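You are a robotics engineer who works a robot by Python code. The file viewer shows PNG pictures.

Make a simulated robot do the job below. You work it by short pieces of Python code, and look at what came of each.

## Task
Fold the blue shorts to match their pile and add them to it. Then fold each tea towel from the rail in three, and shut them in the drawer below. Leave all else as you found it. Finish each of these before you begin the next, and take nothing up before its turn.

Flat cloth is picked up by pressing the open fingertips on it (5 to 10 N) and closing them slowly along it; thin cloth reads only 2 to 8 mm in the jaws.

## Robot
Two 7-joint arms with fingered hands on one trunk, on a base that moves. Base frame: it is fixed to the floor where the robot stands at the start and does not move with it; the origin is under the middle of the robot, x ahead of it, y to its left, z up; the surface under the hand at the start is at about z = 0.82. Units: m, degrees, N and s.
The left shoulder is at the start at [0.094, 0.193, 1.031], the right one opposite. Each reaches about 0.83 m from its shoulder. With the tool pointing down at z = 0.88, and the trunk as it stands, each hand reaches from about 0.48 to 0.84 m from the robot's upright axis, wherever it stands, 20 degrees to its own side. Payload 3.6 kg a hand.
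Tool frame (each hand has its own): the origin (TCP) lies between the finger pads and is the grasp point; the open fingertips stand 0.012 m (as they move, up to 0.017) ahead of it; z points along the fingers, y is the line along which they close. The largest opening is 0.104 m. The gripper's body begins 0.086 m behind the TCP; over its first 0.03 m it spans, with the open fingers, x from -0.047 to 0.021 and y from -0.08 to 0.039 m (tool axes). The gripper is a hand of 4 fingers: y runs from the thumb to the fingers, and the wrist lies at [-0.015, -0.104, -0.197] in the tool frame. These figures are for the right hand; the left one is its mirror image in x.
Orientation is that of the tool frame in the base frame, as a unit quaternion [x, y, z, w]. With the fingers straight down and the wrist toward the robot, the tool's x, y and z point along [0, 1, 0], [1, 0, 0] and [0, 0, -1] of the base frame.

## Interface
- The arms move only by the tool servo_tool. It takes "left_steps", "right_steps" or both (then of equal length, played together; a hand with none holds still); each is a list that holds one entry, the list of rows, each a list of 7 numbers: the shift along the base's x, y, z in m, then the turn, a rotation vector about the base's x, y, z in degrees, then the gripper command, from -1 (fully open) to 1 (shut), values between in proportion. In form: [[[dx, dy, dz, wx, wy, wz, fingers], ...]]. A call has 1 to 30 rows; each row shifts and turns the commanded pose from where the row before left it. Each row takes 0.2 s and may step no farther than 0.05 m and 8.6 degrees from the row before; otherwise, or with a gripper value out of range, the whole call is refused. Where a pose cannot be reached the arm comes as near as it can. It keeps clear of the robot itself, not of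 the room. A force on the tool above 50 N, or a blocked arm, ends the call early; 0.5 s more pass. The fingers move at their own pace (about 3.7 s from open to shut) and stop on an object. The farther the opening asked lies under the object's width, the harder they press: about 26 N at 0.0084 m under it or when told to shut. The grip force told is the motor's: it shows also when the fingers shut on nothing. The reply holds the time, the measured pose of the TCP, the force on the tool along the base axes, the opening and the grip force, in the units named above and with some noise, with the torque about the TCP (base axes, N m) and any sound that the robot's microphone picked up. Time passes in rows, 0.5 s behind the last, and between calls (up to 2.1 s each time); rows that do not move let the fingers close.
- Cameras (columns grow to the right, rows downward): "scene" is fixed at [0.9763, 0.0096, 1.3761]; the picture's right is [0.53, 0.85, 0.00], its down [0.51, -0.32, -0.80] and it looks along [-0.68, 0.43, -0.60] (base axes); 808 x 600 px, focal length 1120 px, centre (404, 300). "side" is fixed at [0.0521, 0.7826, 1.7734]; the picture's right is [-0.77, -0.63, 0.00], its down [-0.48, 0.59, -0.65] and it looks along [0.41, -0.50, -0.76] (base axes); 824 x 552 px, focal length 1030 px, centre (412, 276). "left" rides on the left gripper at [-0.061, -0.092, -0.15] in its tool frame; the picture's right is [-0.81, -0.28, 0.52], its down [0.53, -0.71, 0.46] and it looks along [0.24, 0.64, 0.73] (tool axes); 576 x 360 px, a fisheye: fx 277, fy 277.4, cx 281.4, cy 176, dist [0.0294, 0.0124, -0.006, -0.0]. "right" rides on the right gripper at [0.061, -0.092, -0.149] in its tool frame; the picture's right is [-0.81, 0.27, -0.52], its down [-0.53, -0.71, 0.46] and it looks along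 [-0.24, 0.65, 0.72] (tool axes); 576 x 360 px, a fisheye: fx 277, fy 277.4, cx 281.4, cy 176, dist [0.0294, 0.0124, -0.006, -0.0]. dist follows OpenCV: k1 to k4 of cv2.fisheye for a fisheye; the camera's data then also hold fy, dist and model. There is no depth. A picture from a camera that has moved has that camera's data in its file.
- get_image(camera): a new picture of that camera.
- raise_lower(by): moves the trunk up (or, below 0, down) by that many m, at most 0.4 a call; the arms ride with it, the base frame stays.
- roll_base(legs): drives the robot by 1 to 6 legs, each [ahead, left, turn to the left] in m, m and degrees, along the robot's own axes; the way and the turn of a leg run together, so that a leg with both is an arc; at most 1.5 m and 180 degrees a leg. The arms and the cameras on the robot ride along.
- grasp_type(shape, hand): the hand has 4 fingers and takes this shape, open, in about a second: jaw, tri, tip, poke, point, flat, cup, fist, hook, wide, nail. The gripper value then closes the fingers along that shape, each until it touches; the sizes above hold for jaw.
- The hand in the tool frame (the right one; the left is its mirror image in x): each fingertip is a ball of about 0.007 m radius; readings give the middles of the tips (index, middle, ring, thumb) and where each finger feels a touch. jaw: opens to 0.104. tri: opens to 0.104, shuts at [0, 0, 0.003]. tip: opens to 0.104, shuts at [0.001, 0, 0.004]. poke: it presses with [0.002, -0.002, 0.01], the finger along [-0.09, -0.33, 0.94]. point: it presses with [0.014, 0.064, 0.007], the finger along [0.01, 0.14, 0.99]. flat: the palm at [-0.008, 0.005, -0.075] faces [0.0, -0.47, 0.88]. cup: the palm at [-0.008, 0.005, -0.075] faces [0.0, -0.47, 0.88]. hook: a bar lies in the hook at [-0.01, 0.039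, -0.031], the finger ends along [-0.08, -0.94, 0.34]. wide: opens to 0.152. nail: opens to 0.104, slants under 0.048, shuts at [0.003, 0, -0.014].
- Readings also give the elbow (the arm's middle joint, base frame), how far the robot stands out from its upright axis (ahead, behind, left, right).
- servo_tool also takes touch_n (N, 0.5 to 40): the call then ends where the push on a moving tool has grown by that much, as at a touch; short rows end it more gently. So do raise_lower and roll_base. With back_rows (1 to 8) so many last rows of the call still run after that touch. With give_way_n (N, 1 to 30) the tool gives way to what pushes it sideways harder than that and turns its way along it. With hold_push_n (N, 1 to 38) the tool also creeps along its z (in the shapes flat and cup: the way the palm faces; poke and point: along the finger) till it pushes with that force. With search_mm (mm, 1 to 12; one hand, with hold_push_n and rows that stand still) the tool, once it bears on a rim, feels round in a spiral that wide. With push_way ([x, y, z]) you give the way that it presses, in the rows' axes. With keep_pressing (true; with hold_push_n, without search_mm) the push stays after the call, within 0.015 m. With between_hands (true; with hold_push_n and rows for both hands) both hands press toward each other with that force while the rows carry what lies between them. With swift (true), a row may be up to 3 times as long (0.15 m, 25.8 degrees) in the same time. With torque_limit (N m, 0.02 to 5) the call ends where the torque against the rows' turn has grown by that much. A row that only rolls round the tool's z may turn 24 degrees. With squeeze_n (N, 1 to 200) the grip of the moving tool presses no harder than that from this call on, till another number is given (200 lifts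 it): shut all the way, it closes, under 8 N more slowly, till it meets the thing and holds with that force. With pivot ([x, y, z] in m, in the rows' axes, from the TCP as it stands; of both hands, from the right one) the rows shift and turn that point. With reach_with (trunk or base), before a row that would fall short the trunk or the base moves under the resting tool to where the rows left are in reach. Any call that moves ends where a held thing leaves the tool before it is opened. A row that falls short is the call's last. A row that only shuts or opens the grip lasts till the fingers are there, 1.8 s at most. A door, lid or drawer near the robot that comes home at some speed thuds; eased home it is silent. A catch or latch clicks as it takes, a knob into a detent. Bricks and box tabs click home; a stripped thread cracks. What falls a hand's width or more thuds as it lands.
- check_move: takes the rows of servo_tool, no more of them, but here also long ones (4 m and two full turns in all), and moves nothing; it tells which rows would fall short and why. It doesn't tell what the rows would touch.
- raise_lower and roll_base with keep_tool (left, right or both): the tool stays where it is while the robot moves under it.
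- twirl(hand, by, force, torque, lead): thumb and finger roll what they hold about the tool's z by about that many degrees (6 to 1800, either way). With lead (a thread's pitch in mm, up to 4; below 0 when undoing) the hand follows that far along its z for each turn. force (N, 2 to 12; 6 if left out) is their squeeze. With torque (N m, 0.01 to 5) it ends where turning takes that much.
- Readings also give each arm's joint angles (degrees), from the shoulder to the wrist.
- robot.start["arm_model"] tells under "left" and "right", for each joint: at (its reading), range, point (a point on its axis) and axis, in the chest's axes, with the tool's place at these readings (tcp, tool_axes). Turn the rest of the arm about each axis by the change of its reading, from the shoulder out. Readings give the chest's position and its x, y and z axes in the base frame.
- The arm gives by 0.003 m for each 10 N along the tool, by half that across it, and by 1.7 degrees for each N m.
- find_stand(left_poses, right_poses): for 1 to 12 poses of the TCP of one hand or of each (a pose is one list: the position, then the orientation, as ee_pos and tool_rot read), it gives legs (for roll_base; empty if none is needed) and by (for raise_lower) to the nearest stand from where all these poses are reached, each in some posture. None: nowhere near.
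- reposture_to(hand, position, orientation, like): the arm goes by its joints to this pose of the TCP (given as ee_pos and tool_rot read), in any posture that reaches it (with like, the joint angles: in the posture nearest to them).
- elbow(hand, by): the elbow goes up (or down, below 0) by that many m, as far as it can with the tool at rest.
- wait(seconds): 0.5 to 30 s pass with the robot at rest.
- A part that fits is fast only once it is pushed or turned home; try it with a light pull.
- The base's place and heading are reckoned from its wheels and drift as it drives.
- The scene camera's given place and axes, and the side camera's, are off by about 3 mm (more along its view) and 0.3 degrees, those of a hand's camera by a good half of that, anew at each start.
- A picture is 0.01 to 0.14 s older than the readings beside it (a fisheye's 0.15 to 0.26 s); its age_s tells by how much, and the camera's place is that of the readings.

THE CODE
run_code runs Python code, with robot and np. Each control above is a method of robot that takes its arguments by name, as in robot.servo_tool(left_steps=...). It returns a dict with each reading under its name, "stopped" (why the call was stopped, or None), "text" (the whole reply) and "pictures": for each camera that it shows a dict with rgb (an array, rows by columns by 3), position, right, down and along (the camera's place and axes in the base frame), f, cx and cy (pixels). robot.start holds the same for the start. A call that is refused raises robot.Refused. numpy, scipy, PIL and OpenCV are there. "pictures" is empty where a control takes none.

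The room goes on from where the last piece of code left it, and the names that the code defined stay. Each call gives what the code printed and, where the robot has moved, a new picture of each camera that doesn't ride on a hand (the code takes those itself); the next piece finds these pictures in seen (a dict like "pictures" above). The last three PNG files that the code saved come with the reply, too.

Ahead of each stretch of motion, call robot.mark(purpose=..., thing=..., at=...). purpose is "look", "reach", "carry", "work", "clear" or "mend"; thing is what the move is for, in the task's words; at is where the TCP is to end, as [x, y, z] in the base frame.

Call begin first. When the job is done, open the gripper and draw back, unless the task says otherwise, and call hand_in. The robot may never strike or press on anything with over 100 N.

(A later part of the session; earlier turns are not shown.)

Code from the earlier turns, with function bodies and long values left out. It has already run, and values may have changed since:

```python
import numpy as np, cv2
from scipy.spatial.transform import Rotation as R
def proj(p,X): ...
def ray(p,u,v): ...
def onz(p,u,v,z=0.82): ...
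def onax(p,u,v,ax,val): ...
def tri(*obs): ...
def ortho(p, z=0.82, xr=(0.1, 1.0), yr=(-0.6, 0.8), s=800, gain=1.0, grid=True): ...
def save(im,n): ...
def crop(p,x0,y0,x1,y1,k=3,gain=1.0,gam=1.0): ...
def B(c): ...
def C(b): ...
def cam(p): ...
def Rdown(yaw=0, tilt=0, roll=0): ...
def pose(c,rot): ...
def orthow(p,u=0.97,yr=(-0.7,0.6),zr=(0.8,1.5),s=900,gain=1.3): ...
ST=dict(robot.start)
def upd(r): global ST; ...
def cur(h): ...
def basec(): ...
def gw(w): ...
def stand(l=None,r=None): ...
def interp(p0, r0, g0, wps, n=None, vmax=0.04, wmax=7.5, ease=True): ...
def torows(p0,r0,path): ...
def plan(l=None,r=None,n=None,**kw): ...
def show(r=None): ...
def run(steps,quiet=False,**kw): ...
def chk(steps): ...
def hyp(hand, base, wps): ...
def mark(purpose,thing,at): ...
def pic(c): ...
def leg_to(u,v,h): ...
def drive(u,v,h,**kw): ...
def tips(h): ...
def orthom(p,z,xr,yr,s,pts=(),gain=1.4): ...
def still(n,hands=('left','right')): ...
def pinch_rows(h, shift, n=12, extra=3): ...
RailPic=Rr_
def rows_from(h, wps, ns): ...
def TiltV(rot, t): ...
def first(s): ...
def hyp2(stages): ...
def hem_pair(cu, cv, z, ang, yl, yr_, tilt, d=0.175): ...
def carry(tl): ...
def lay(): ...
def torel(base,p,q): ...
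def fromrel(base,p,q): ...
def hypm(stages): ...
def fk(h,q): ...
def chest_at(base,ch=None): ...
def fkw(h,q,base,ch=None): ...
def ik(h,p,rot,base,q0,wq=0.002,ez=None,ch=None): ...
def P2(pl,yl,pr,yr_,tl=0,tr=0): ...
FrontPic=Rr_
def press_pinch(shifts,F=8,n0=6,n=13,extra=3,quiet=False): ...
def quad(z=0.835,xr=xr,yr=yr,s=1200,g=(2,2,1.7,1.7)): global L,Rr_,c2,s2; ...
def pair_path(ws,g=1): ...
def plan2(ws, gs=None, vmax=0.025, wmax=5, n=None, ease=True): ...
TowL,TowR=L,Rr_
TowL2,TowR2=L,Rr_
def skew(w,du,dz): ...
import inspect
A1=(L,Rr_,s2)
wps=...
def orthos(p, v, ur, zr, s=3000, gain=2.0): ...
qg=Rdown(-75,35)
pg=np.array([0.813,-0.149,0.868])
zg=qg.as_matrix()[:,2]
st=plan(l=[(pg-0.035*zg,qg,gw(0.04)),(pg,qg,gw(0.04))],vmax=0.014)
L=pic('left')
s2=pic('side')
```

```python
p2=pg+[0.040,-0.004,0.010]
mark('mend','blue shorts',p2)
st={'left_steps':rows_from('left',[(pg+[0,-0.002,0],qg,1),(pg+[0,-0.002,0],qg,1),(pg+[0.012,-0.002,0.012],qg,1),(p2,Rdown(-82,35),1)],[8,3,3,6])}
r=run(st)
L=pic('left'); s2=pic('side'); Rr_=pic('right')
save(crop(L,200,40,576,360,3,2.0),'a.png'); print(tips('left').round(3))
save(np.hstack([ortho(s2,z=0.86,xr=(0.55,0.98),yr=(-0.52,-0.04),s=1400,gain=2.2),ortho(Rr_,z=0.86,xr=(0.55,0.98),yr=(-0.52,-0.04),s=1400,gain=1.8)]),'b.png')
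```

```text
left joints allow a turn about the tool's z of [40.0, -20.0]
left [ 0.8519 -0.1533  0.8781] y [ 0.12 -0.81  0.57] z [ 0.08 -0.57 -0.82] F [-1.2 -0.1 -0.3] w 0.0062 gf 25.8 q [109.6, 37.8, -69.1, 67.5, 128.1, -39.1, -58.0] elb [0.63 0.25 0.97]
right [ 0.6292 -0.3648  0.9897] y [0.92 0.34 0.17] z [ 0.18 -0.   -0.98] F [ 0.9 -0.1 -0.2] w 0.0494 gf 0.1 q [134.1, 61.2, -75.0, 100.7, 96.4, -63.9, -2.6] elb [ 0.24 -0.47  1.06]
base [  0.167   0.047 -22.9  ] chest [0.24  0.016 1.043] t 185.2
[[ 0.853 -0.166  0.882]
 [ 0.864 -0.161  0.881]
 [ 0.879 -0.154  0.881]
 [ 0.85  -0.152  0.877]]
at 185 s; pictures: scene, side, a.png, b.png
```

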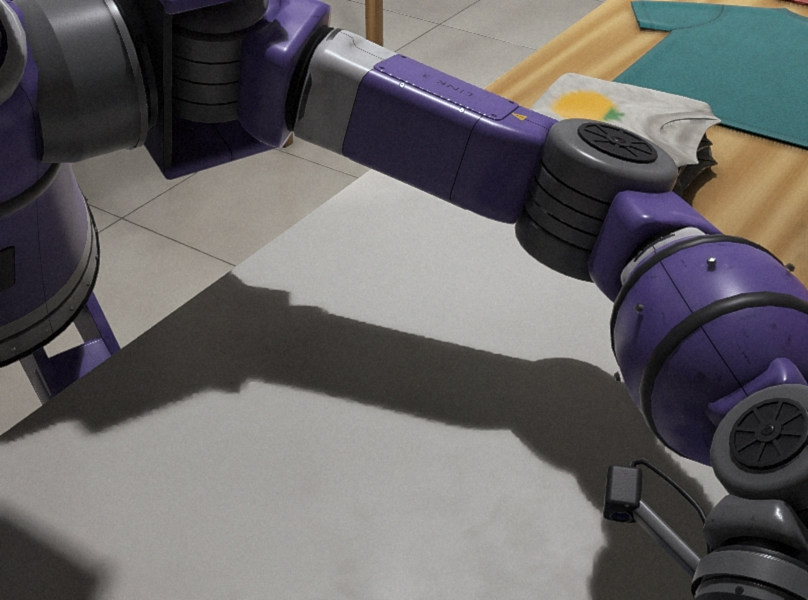

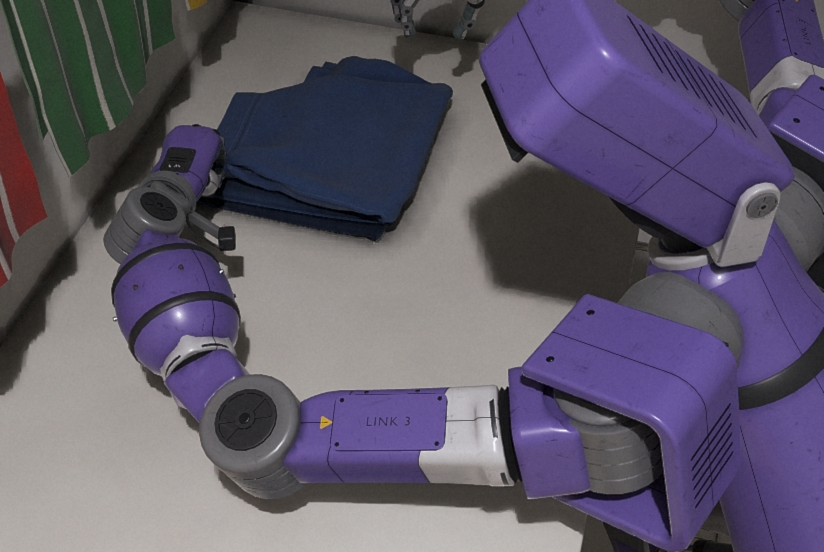

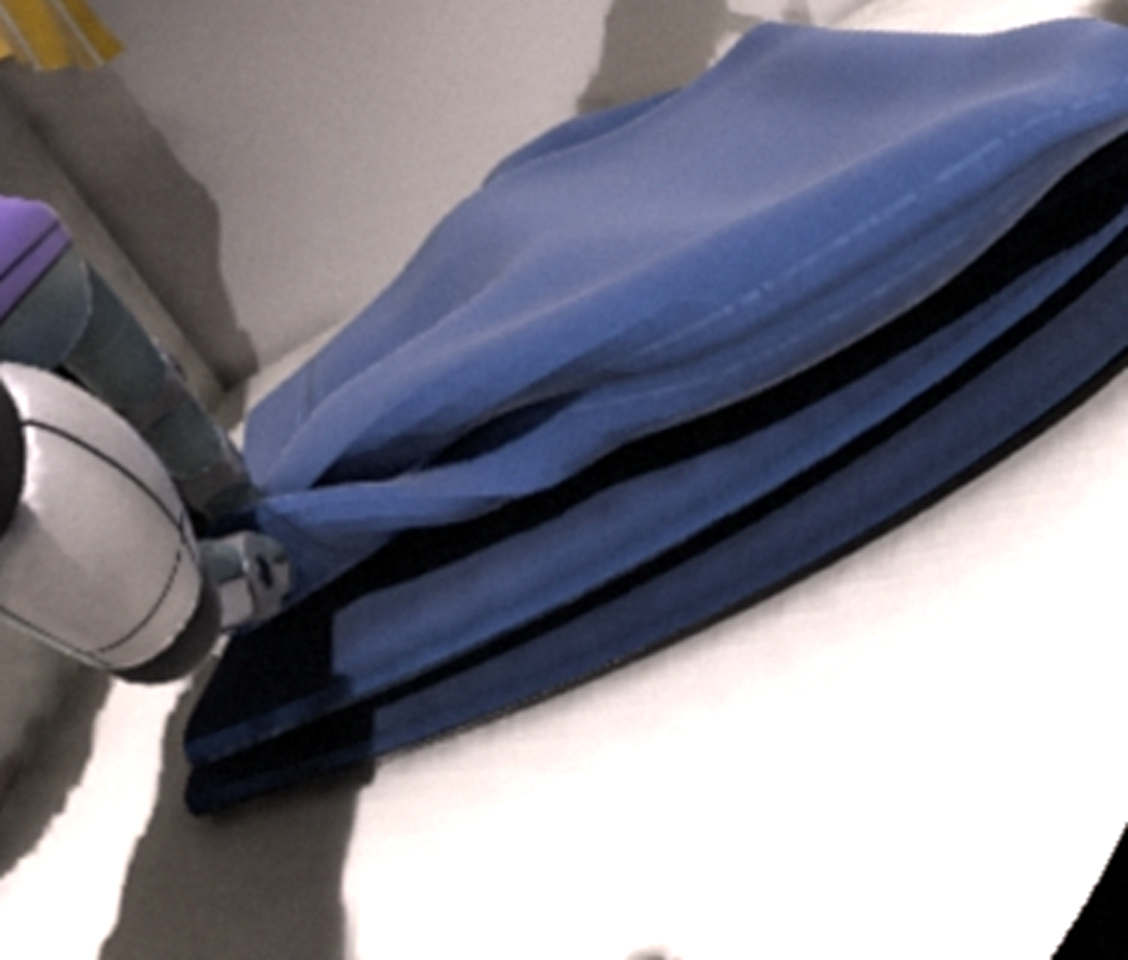

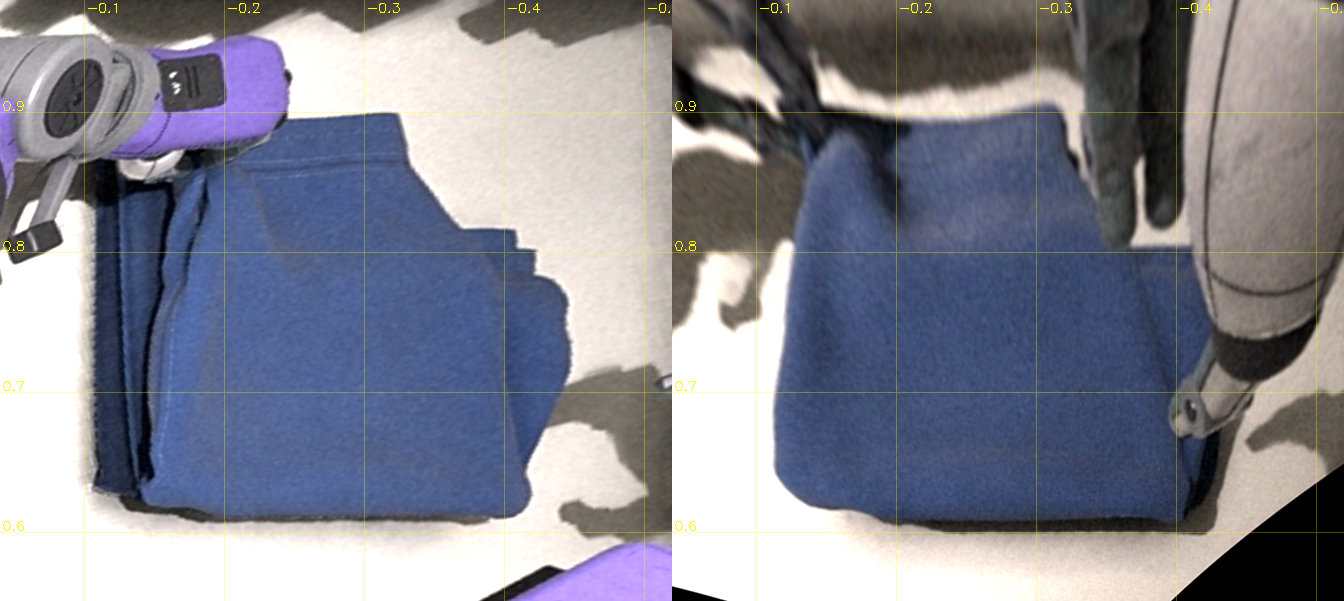

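```python
qq=Rdown(-82,35); p3=np.array([0.851,-0.143,0.870])
mark('clear','blue shorts',(0.80,-0.06,0.94))
st={'left_steps':rows_from('left',[(p3,qq,1),(p3+[0,0.002,0.002],qq,gw(0.03)),(p3+[0,0.002,0.002],qq,gw(0.03)),(p3+[-0.005,0.03,0.025],qq,gw(0.035)),((0.80,-0.06,0.94),Rdown(-65,28),gw(0.04))],[3,5,2,4,5])}
r=run(st)
L=pic('left'); s2=pic('side'); Rr_=pic('right')
save(crop(L,200,40,576,360,3,2.0),'a.png')
save(np.hstack([ortho(s2,z=0.86,xr=(0.55,0.98),yr=(-0.52,-0.04),s=1400,gain=2.2),ortho(Rr_,z=0.86,xr=(0.55,0.98),yr=(-0.52,-0.04),s=1400,gain=1.8)]),'b.png')
save(orthos(L,-0.137,(0.59,0.91),(0.80,0.94),4000,2.6),'c.png')
```

```text
left joints allow a turn about the tool's z of [0.0, 0.0]
left [ 0.8009 -0.0597  0.9404] y [ 0.37 -0.8   0.47] z [ 0.2  -0.43 -0.88] F [-0.6 -0.3  0.1] w 0.0394 gf 0.1 q [130.7, 61.9, -89.3, 104.4, 92.4, -28.9, 0.6] elb [0.59 0.36 1.05]
right [ 0.6293 -0.3647  0.9897] y [0.92 0.34 0.17] z [ 0.18 -0.   -0.98] F [ 0.8 -0.1 -0.2] w 0.0494 gf 0.1 q [134.1, 61.2, -75.0, 100.7, 96.4, -63.9, -2.7] elb [ 0.24 -0.47  1.06]
base [  0.167   0.047 -22.9  ] chest [0.241 0.016 1.043] t 190.3
at 190 s; pictures: scene, side, a.png, b.png, c.png
```

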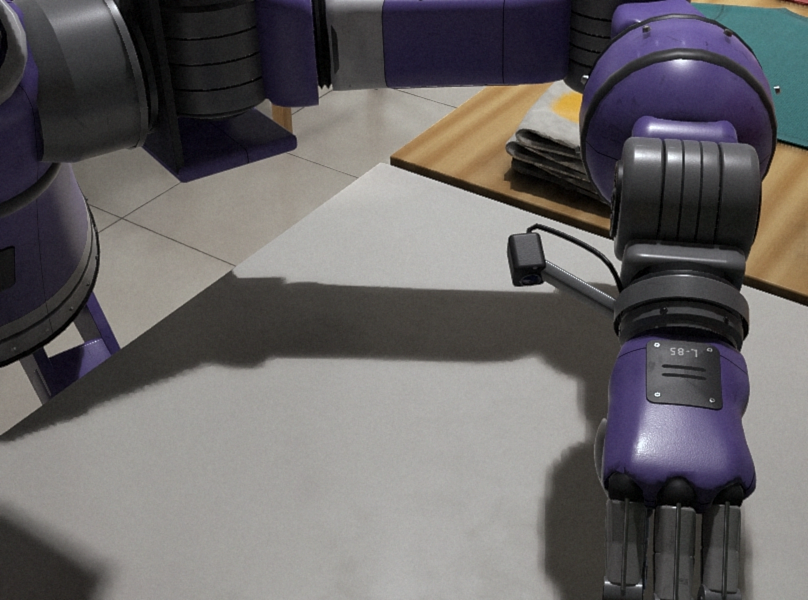

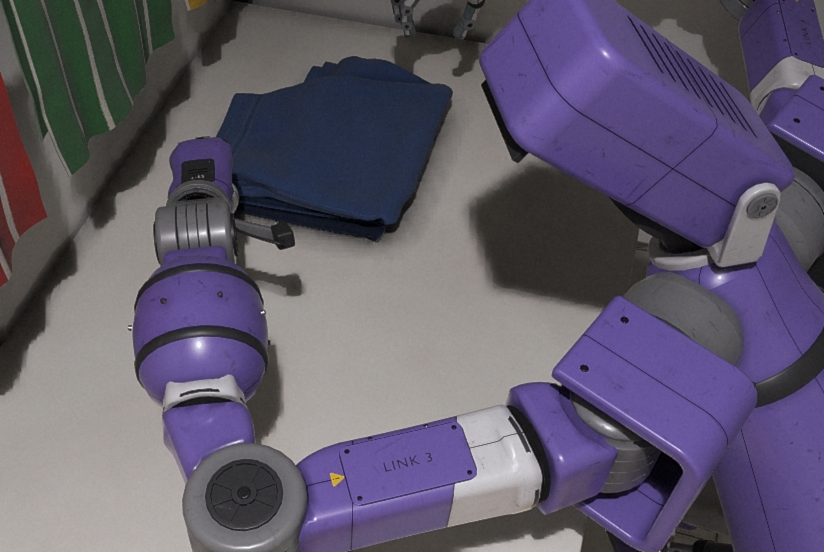

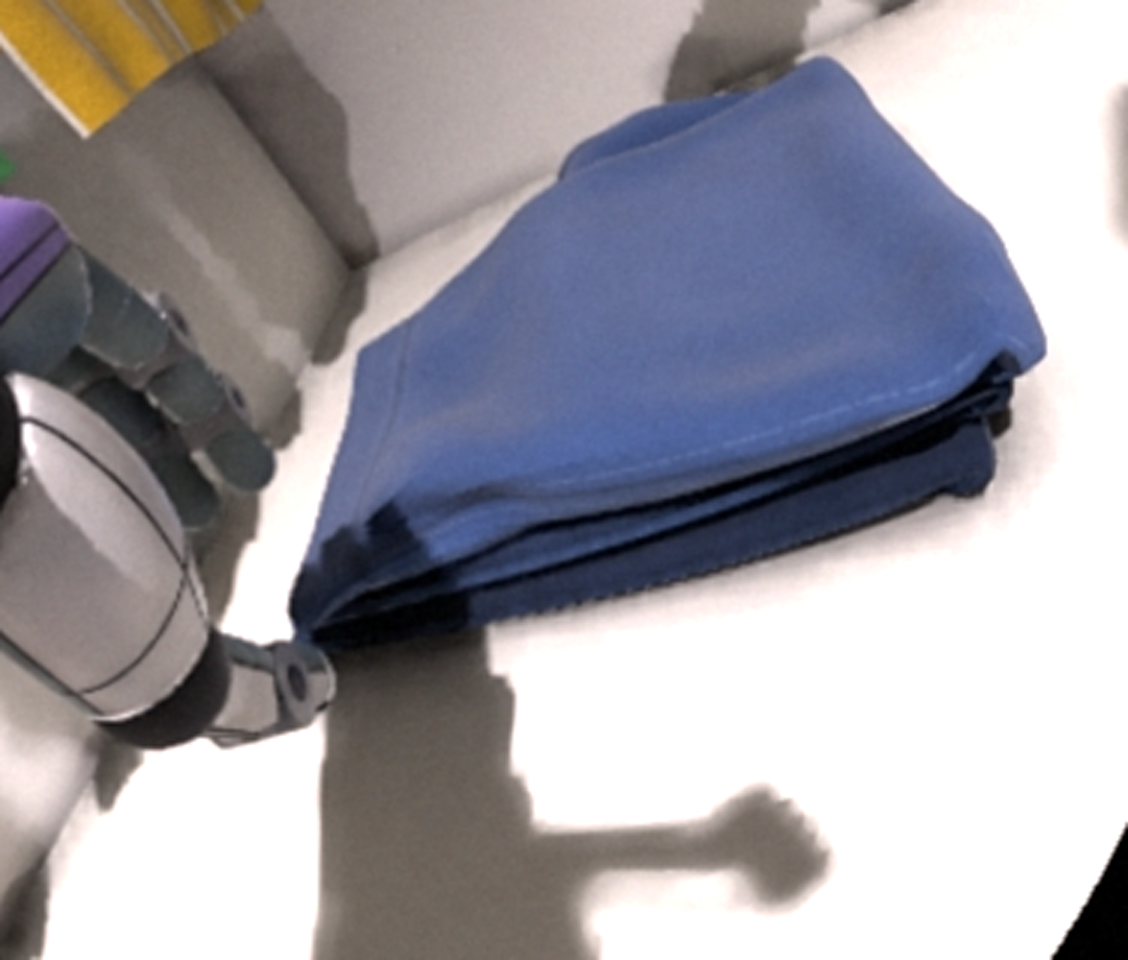

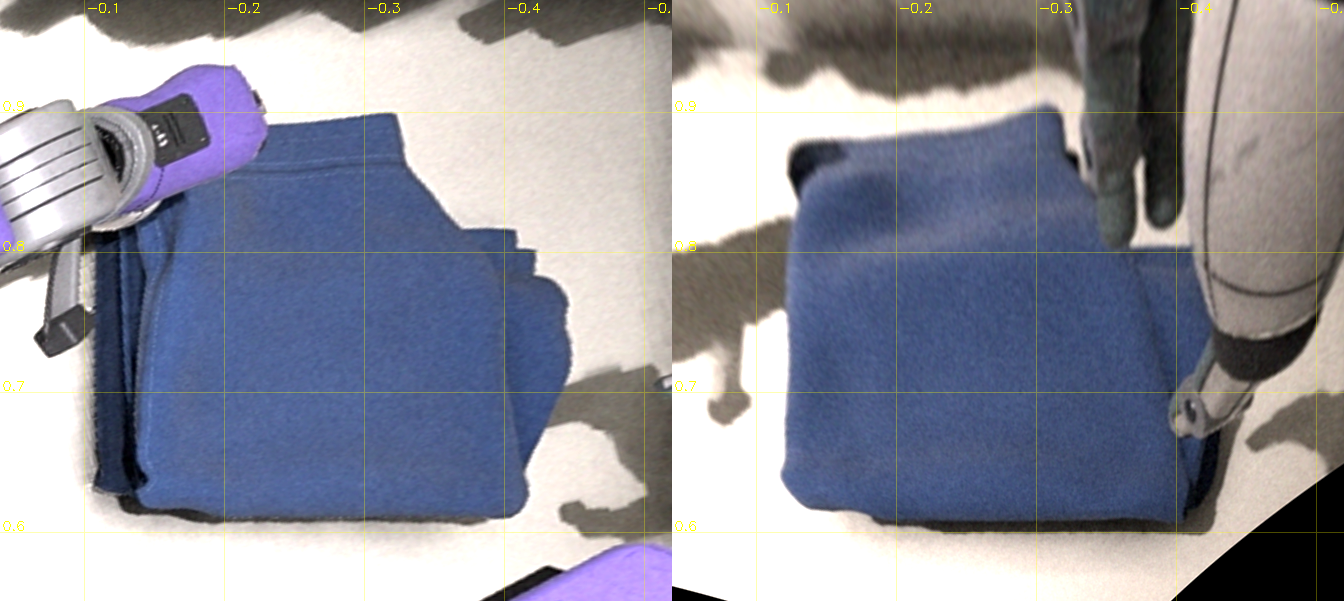

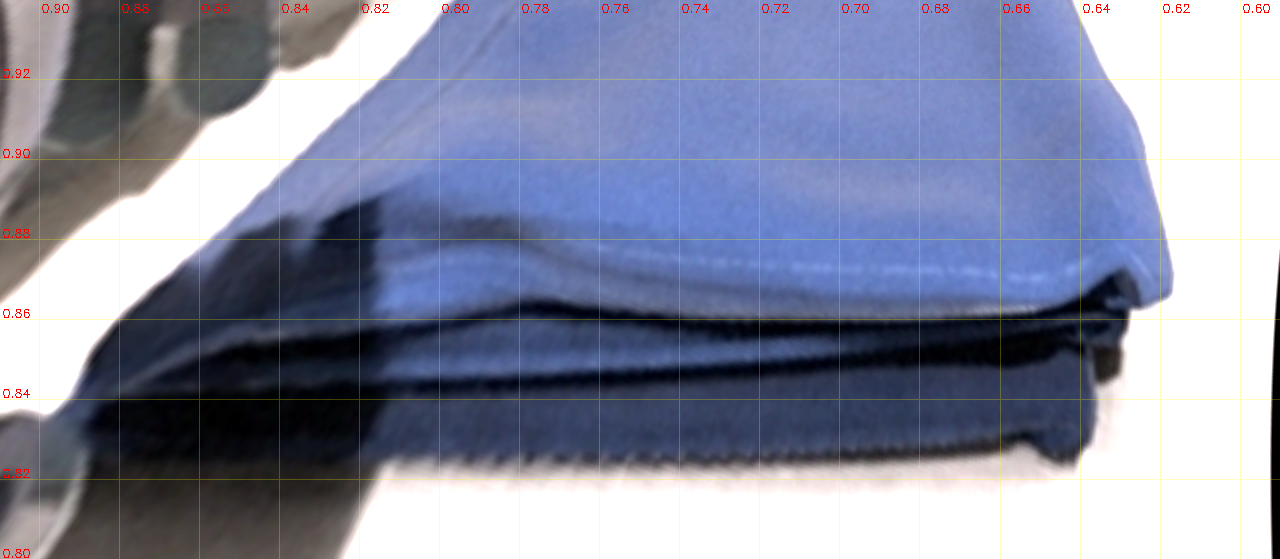

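```python
print(L['position'])
for px in ((560,178),(575,150),(620,120),(680,100),(740,93)):
    u_,v_=200+px[0]/3,40+px[1]/3
    print(px,[onax(L,u_,v_,1,vv).round(3) for vv in (-0.40,-0.43)])
o=[ortho(p,z=0.865,xr=(0.6,0.88),yr=(-0.50,-0.30),s=2400,gain=g_) for p,g_ in ((s2,2.4),(A1[0],2.0),(Rr_,2.0))]
save(np.hstack(o),'a.png')
save(crop(s2,285,40,465,130,7,2.8),'b.png')
```

```text
[0.68052941 0.05210879 1.029     ]
(560, 178) [array([ 0.774, -0.4  ,  0.873]), array([ 0.78 , -0.43 ,  0.862])]
(575, 150) [array([ 0.759, -0.4  ,  0.884]), array([ 0.764, -0.43 ,  0.874])]
(620, 120) [array([ 0.728, -0.4  ,  0.888]), array([ 0.732, -0.43 ,  0.879])]
(680, 100) [array([ 0.694, -0.4  ,  0.884]), array([ 0.695, -0.43 ,  0.874])]
(740, 93) [array([ 0.663, -0.4  ,  0.874]), array([ 0.661, -0.43 ,  0.863])]
at 190 s; pictures: a.png, b.png
```

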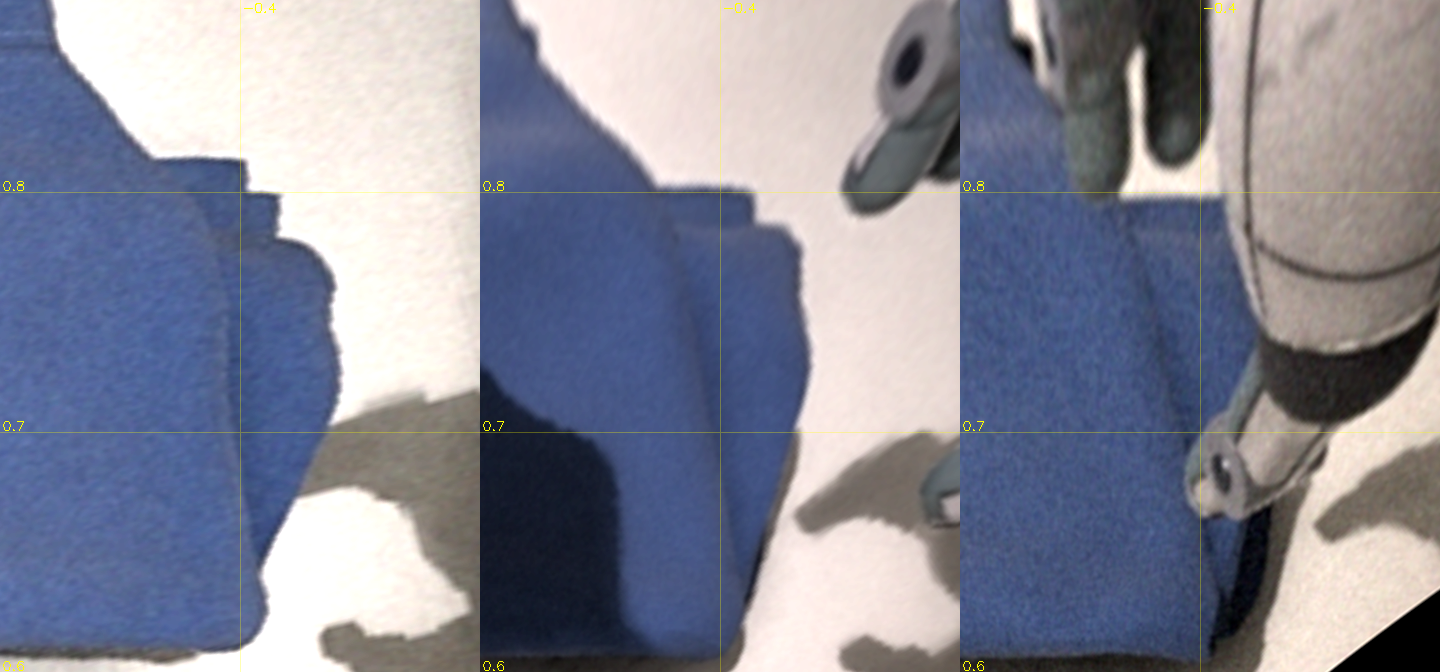

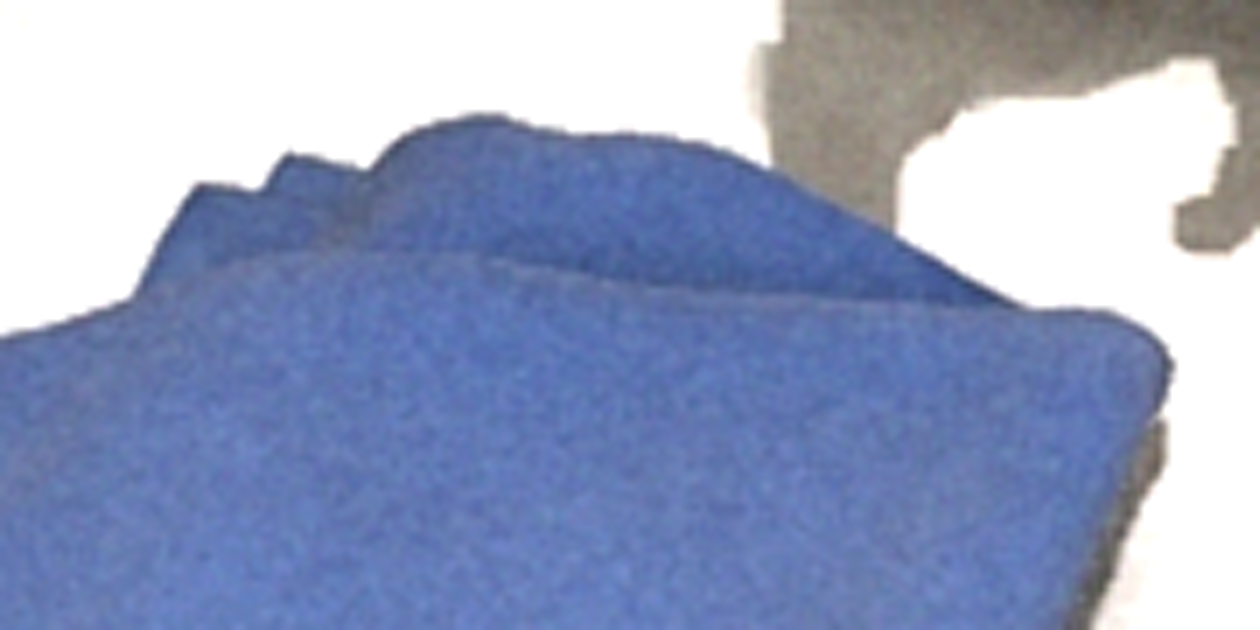

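```python
La,Ra,Sa=A1
fl=lambda x,y:(La,240+x/4,50+y/4); fr=lambda x,y:(Ra,50+x/4,50+y/4)
for a_,b_ in (((490,633),(462,430)),((650,570),(510,570)),((582,578),(512,508)),((810,370),(650,500)),((1010,475),(580,900))):
    print(tri(fl(*a_),fr(*b_)))
save(np.hstack([ortho(La,z=0.88,xr=(0.58,0.92),yr=(-0.47,-0.1),s=1800,gain=2.2),ortho(Ra,z=0.88,xr=(0.58,0.92),yr=(-0.47,-0.1),s=1800,gain=2.2)]),'a.png')
```

```text
(array([ 0.6936, -0.2331,  0.8649]), [[0.5, 0.6], [0.6, -0.5]])
(array([ 0.6742, -0.2772,  0.8655]), [[0.2, 0.2], [0.2, -0.2]])
(array([ 0.6872, -0.2624,  0.8666]), [[-0.1, -0.2], [-0.1, 0.1]])
(array([ 0.6209, -0.3052,  0.9713]), [[-6.3, -11.2], [-11.1, 6.0]])
(array([ 0.6161, -0.3548,  0.8764]), [[-1.1, -1.4], [-1.4, 1.1]])
at 190 s; pictures: a.png
```

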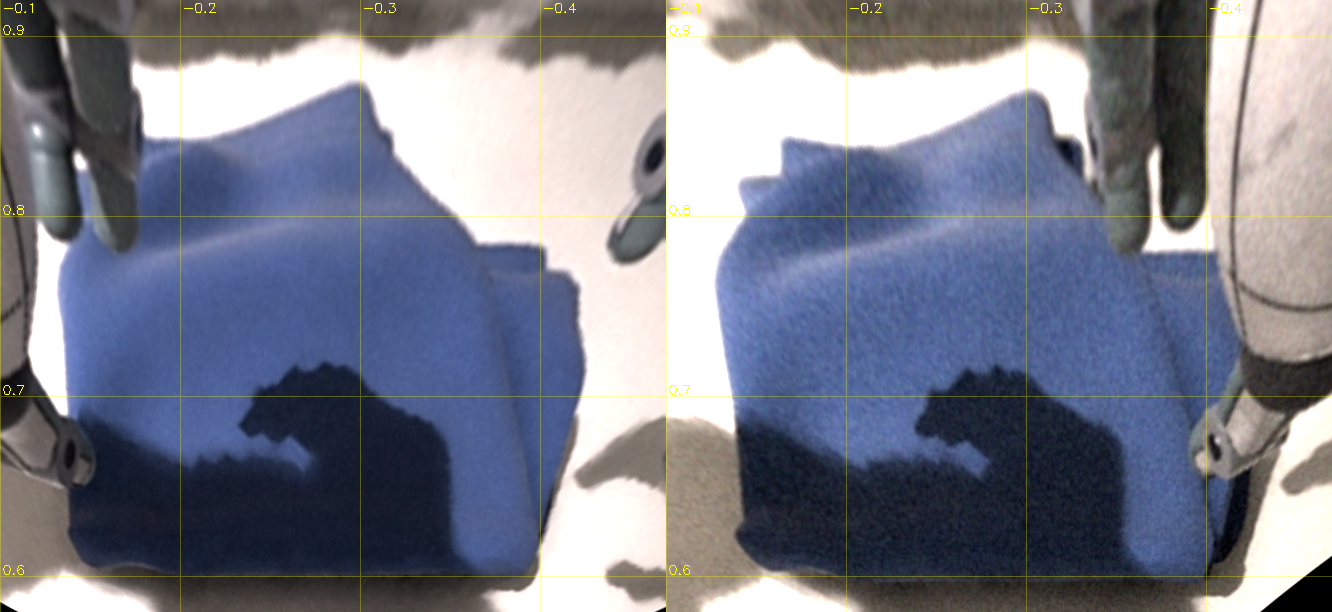

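```python
print({k:v for k,v in ST.items() if k not in('pictures','text','arm_model') and not k.startswith(('left','right'))})
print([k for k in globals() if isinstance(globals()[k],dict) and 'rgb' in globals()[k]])
g_=lambda p,k=1.6: np.clip(p['rgb']*k,0,255).astype(np.uint8)
save(np.vstack([np.hstack([g_(TowL),g_(TowR)]),np.hstack([g_(TowL2),g_(TowR2)]),np.hstack([g_(RailPic),g_(FrontPic)])]),'a.png')
for p in (TowL,TowR,TowL2,TowR2,RailPic,FrontPic): print(p['position'].round(3))
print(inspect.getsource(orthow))
```

```text
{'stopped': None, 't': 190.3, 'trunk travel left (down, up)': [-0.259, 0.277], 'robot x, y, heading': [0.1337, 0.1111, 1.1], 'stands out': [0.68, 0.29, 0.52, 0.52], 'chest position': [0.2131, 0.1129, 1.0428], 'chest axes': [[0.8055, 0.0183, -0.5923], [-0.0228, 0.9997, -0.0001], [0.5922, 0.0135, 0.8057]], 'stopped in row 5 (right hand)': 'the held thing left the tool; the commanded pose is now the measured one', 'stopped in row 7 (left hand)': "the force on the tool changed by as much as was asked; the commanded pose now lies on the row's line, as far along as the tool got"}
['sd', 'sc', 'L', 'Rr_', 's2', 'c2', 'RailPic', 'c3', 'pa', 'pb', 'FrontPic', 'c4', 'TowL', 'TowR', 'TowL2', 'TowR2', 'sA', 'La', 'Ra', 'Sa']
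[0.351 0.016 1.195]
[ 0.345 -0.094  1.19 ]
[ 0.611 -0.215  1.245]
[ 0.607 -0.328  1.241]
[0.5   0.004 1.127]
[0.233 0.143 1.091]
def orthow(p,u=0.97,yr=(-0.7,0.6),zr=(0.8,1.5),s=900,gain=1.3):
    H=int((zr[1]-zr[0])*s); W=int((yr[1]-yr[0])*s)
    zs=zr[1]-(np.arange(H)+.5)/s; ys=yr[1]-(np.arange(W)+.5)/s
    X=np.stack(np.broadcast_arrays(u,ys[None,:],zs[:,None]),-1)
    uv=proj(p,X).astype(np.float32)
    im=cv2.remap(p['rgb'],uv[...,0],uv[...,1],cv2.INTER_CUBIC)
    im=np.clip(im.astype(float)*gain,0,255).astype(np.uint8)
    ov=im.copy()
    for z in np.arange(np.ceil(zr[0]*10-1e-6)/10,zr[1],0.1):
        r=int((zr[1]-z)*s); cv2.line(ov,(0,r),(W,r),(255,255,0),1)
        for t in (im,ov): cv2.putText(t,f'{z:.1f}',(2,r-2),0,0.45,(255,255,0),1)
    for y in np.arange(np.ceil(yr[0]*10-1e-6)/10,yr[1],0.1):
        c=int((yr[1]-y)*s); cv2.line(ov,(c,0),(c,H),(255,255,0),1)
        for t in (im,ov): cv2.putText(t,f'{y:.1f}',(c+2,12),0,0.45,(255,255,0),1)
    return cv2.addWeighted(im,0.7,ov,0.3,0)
at 190 s; pictures: a.png
```

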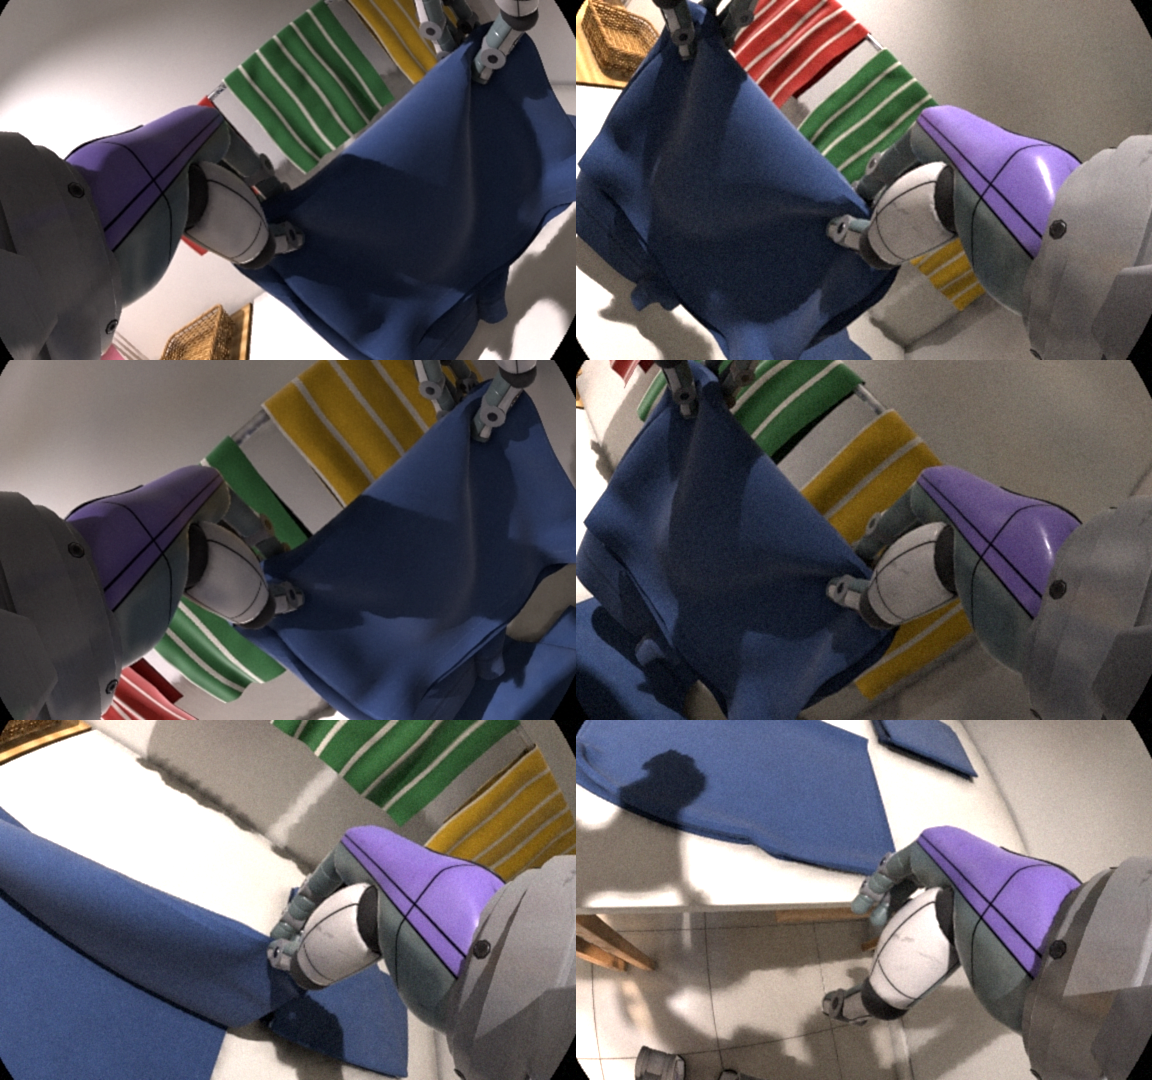

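```python
save(np.vstack([orthow(FrontPic,u=0.335,yr=(-0.55,0.15),zr=(0.6,0.86),s=1800,gain=2.2)]),'a.png')
s2=pic('side')
o=[orthow(p,u=0.885,yr=(-0.6,0.45),zr=(0.98,1.38),s=1100,gain=1.8) for p in (s2,TowL,TowR)]
save(np.vstack(o),'b.png')
save(crop(FrontPic,180,160,330,260,8,2.4),'c.png')
```

```text
at 190 s; pictures: a.png, b.png, c.png
```

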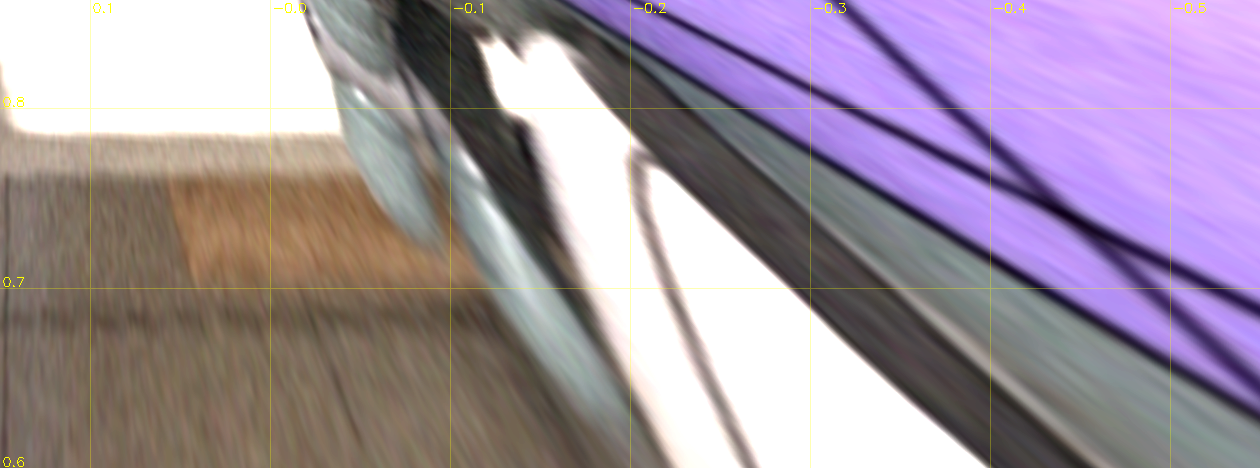

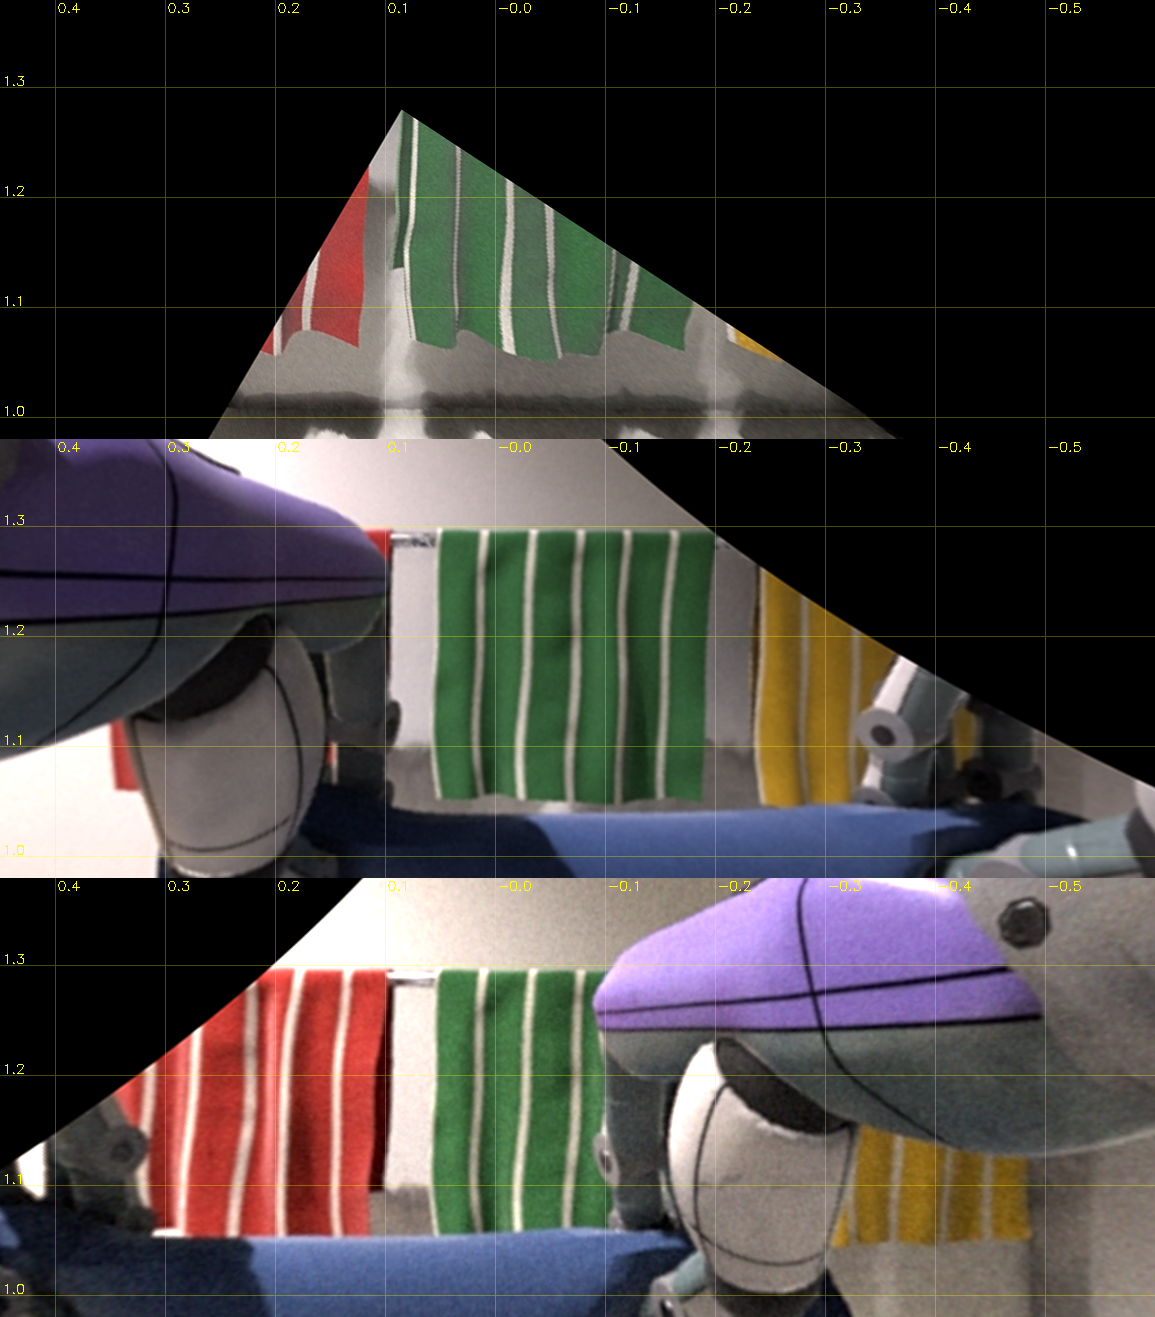

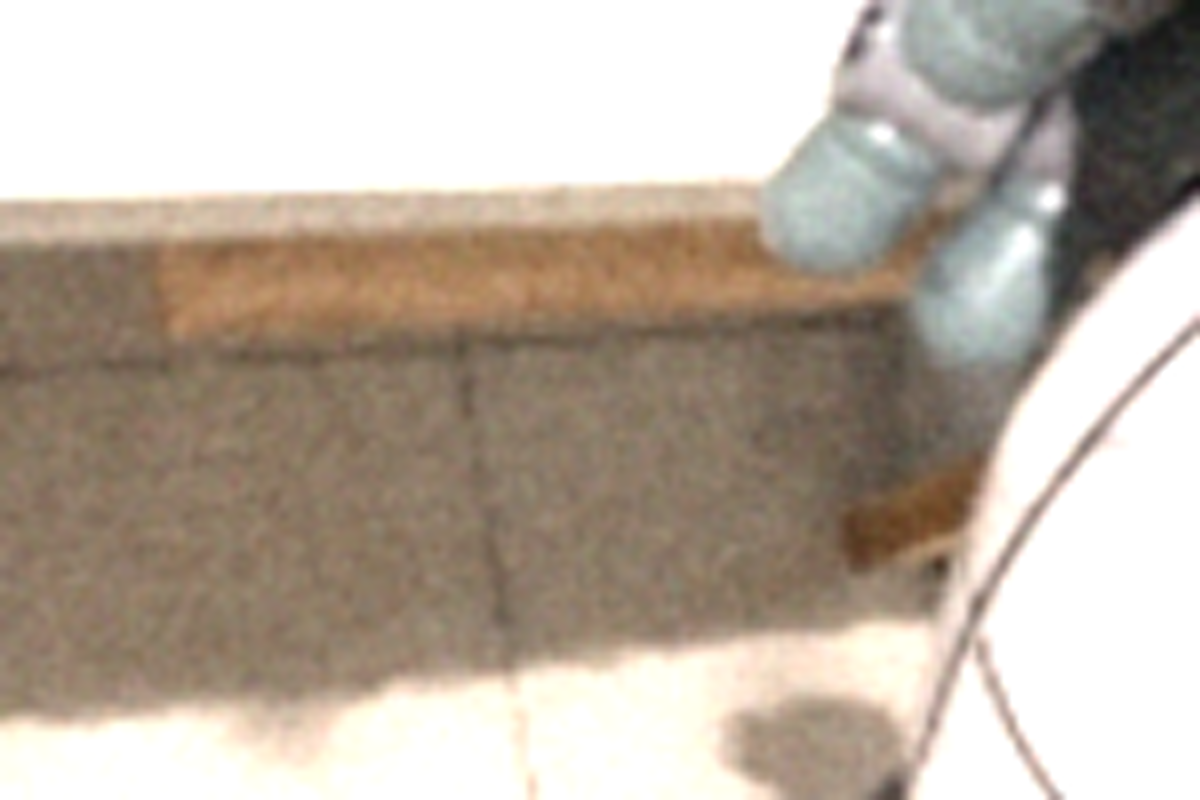

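```python
def Sq(h,al,th):
    a=np.radians(al); s=1 if h=='left' else -1
    z=np.array([np.cos(a),-s*np.sin(a),0]); y=np.array([np.sin(a),s*np.cos(a),0]); x=np.cross(y,z)
    return R.from_euler('y',th,degrees=True)*R.from_matrix(np.c_[x,y,z])
def Sp(u,v,z,al,th,d=0.22,alr=None):
    return (np.array([u,v+d/2,z]),Sq('left',al,th),np.array([u,v-d/2,z]),Sq('right',al if alr is None else alr,th))
def iks(seq,q0=None):
    q={h:(q0 or {}).get(h,ST[h+'_joint angles']) for h in('left','right')}
    for base,ws in seq:
        for w in ws:
            o=[]
            for h,p,r_ in(('left',w[0],w[1]),('right',w[2],w[3])):
                s=ik(h,np.array(p),r_,base,q[h]); q[h]=s[0]; o.append(f"{s[0].astype(int).tolist()} e{s[1]} el{s[2]}")
            print(base,np.round((np.array(w[0])+w[2])/2,2),' | '.join(o))
seq=[((0.13,0.076,0),[Sp(0.78,0.2,1.02,45,30,0.3),Sp(0.82,0.235,1.05,45,-10,0.3),Sp(0.895,0.235,1.07,45,-10),Sp(0.78,0.2,1.22,55,0),Sp(0.68,0.12,1.36,62,5)]),
     ((-0.04,0.076,0),[Sp(0.50,0.10,1.36,62,10),Sp(0.38,0.10,1.30,65,20),Sp(0.58,0.10,1.12,60,30),Sp(0.76,0.10,0.97,55,30),Sp(0.66,0.10,0.95,50,55),Sp(0.55,0.10,0.85,40,80)])]
iks(seq)
```

```text
(0.13, 0.076, 0) [0.78 0.2  1.02] [129, 72, -78, 108, 65, -51, 129] e0.0 el[0.35 0.56 1.04] | [106, 27, -48, 112, 30, -91, 142] e0.0 el[ 0.5  -0.24  0.95]
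(0.13, 0.076, 0) [0.82 0.24 1.05] [72, 57, -20, 100, 18, -18, 132] e0.0 el[0.35 0.52 0.9 ] | [96, 24, -58, 105, -21, -59, 158] e0.0 el[ 0.49 -0.22  0.9 ]
(0.13, 0.076, 0) [0.9  0.24 1.07] [90, 45, -33, 84, 20, -18, 125] e0.0 el[0.43 0.48 0.91] | [104, 12, -59, 81, -22, -49, 160] e0.0 el[ 0.52 -0.16  0.93]
(0.13, 0.076, 0) [0.78 0.2  1.22] [110, 57, -32, 102, 59, -49, 111] e0.0 el[0.41 0.52 1.  ] | [122, 26, -50, 105, 24, -69, 139] e0.0 el[ 0.52 -0.23  1.03]
(0.13, 0.076, 0) [0.68 0.12 1.36] [139, 46, -34, 99, 69, -76, 117] e0.0 el[0.44 0.48 1.1 ] | [139, 32, -34, 101, 57, -83, 125] e0.0 el[ 0.49 -0.27  1.12]
(-0.04, 0.076, 0) [0.5  0.1  1.36] [143, 43, -36, 98, 70, -82, 121] e0.0 el[0.28 0.47 1.12] | [141, 33, -33, 99, 62, -88, 125] e0.0 el[ 0.31 -0.27  1.12]
(-0.04, 0.076, 0) [0.38 0.1  1.3 ] [143, 54, -30, 118, 89, -93, 139] e0.0 el[0.23 0.51 1.11] | [142, 41, -26, 120, 80, -102, 145] e0.0 el[ 0.28 -0.31  1.12]
(-0.04, 0.076, 0) [0.58 0.1  1.12] [118, 52, -45, 109, 69, -72, 128] e0.0 el[0.26 0.5  1.02] | [115, 42, -40, 110, 61, -79, 132] e0.0 el[ 0.3  -0.31  1.  ]
(-0.04, 0.076, 0) [0.76 0.1  0.97] [111, 33, -55, 69, 58, -48, 110] e0.0 el[0.32 0.42 0.97] | [109, 26, -51, 69, 49, -52, 114] e0.0 el[ 0.34 -0.23  0.96]
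(-0.04, 0.076, 0) [0.66 0.1  0.95] [116, 39, -58, 85, 67, -79, 126] e0.0 el[0.31 0.45 1.  ] | [113, 31, -53, 85, 60, -84, 129] e0.0 el[ 0.33 -0.26  0.98]
(-0.04, 0.076, 0) [0.55 0.1  0.85] [113, 41, -65, 96, 75, -98, 140] e0.0 el[0.3  0.45 0.98] | [108, 33, -59, 95, 69, -104, 143] e0.0 el[ 0.32 -0.26  0.96]
at 190 s; pictures: none, as the robot has not moved
```

```python
mark('reach','red tea towel',(0.89,0.34,1.07))
r=drive(0.13,0.072,0)
L=pic('left'); Rr_=pic('right'); s2=pic('side')
save(np.hstack([g_(L),g_(Rr_)]),'a.png')
w1=Sp(0.74,0.17,1.02,40,45,0.36); w2=Sp(0.80,0.235,1.05,45,-5,0.28)
st=plan(l=[(w1[0],w1[1],gw(0.05)),(w2[0],w2[1],gw(0.05))],r=[(w1[2],w1[3],gw(0.05)),(w2[2],w2[3],gw(0.05))],vmax=0.03,wmax=7.5); print(len(st['left_steps'][0])); chk(st)
```

```text
left [0.753  0.2242 0.9408] y [ 0.66 -0.59  0.47] z [ 0.35 -0.31 -0.88] F [-1.  -0.4  0.3] w 0.0394 gf 0.0 q [130.6, 61.9, -89.2, 104.3, 92.7, -28.8, 0.3] elb [0.39 0.53 1.04]
right [ 0.7161 -0.1231  0.9903] y [0.71 0.68 0.16] z [ 0.16  0.07 -0.98] F [ 0.5  0.1 -0.1] w 0.0494 gf 0.1 q [134.1, 61.2, -75.1, 100.7, 96.4, -64.0, -2.6] elb [ 0.4  -0.38  1.06]
base [0.132 0.069 0.4  ] chest [0.208 0.073 1.043] t 191.7
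32
check: every row is in reach
left fingertips at the last pose, as now bent (base frame): [[0.592, 0.691, 1.057], [0.594, 0.692, 1.041], [0.592, 0.693, 1.023], [0.572, 0.641, 1.048]]
right fingertips at the last pose, as now bent (base frame): [[0.725, 0.404, 1.057], [0.726, 0.404, 1.04], [0.726, 0.402, 1.023], [0.664, 0.427, 1.047]]
at 192 s; pictures: scene, side, a.png
```

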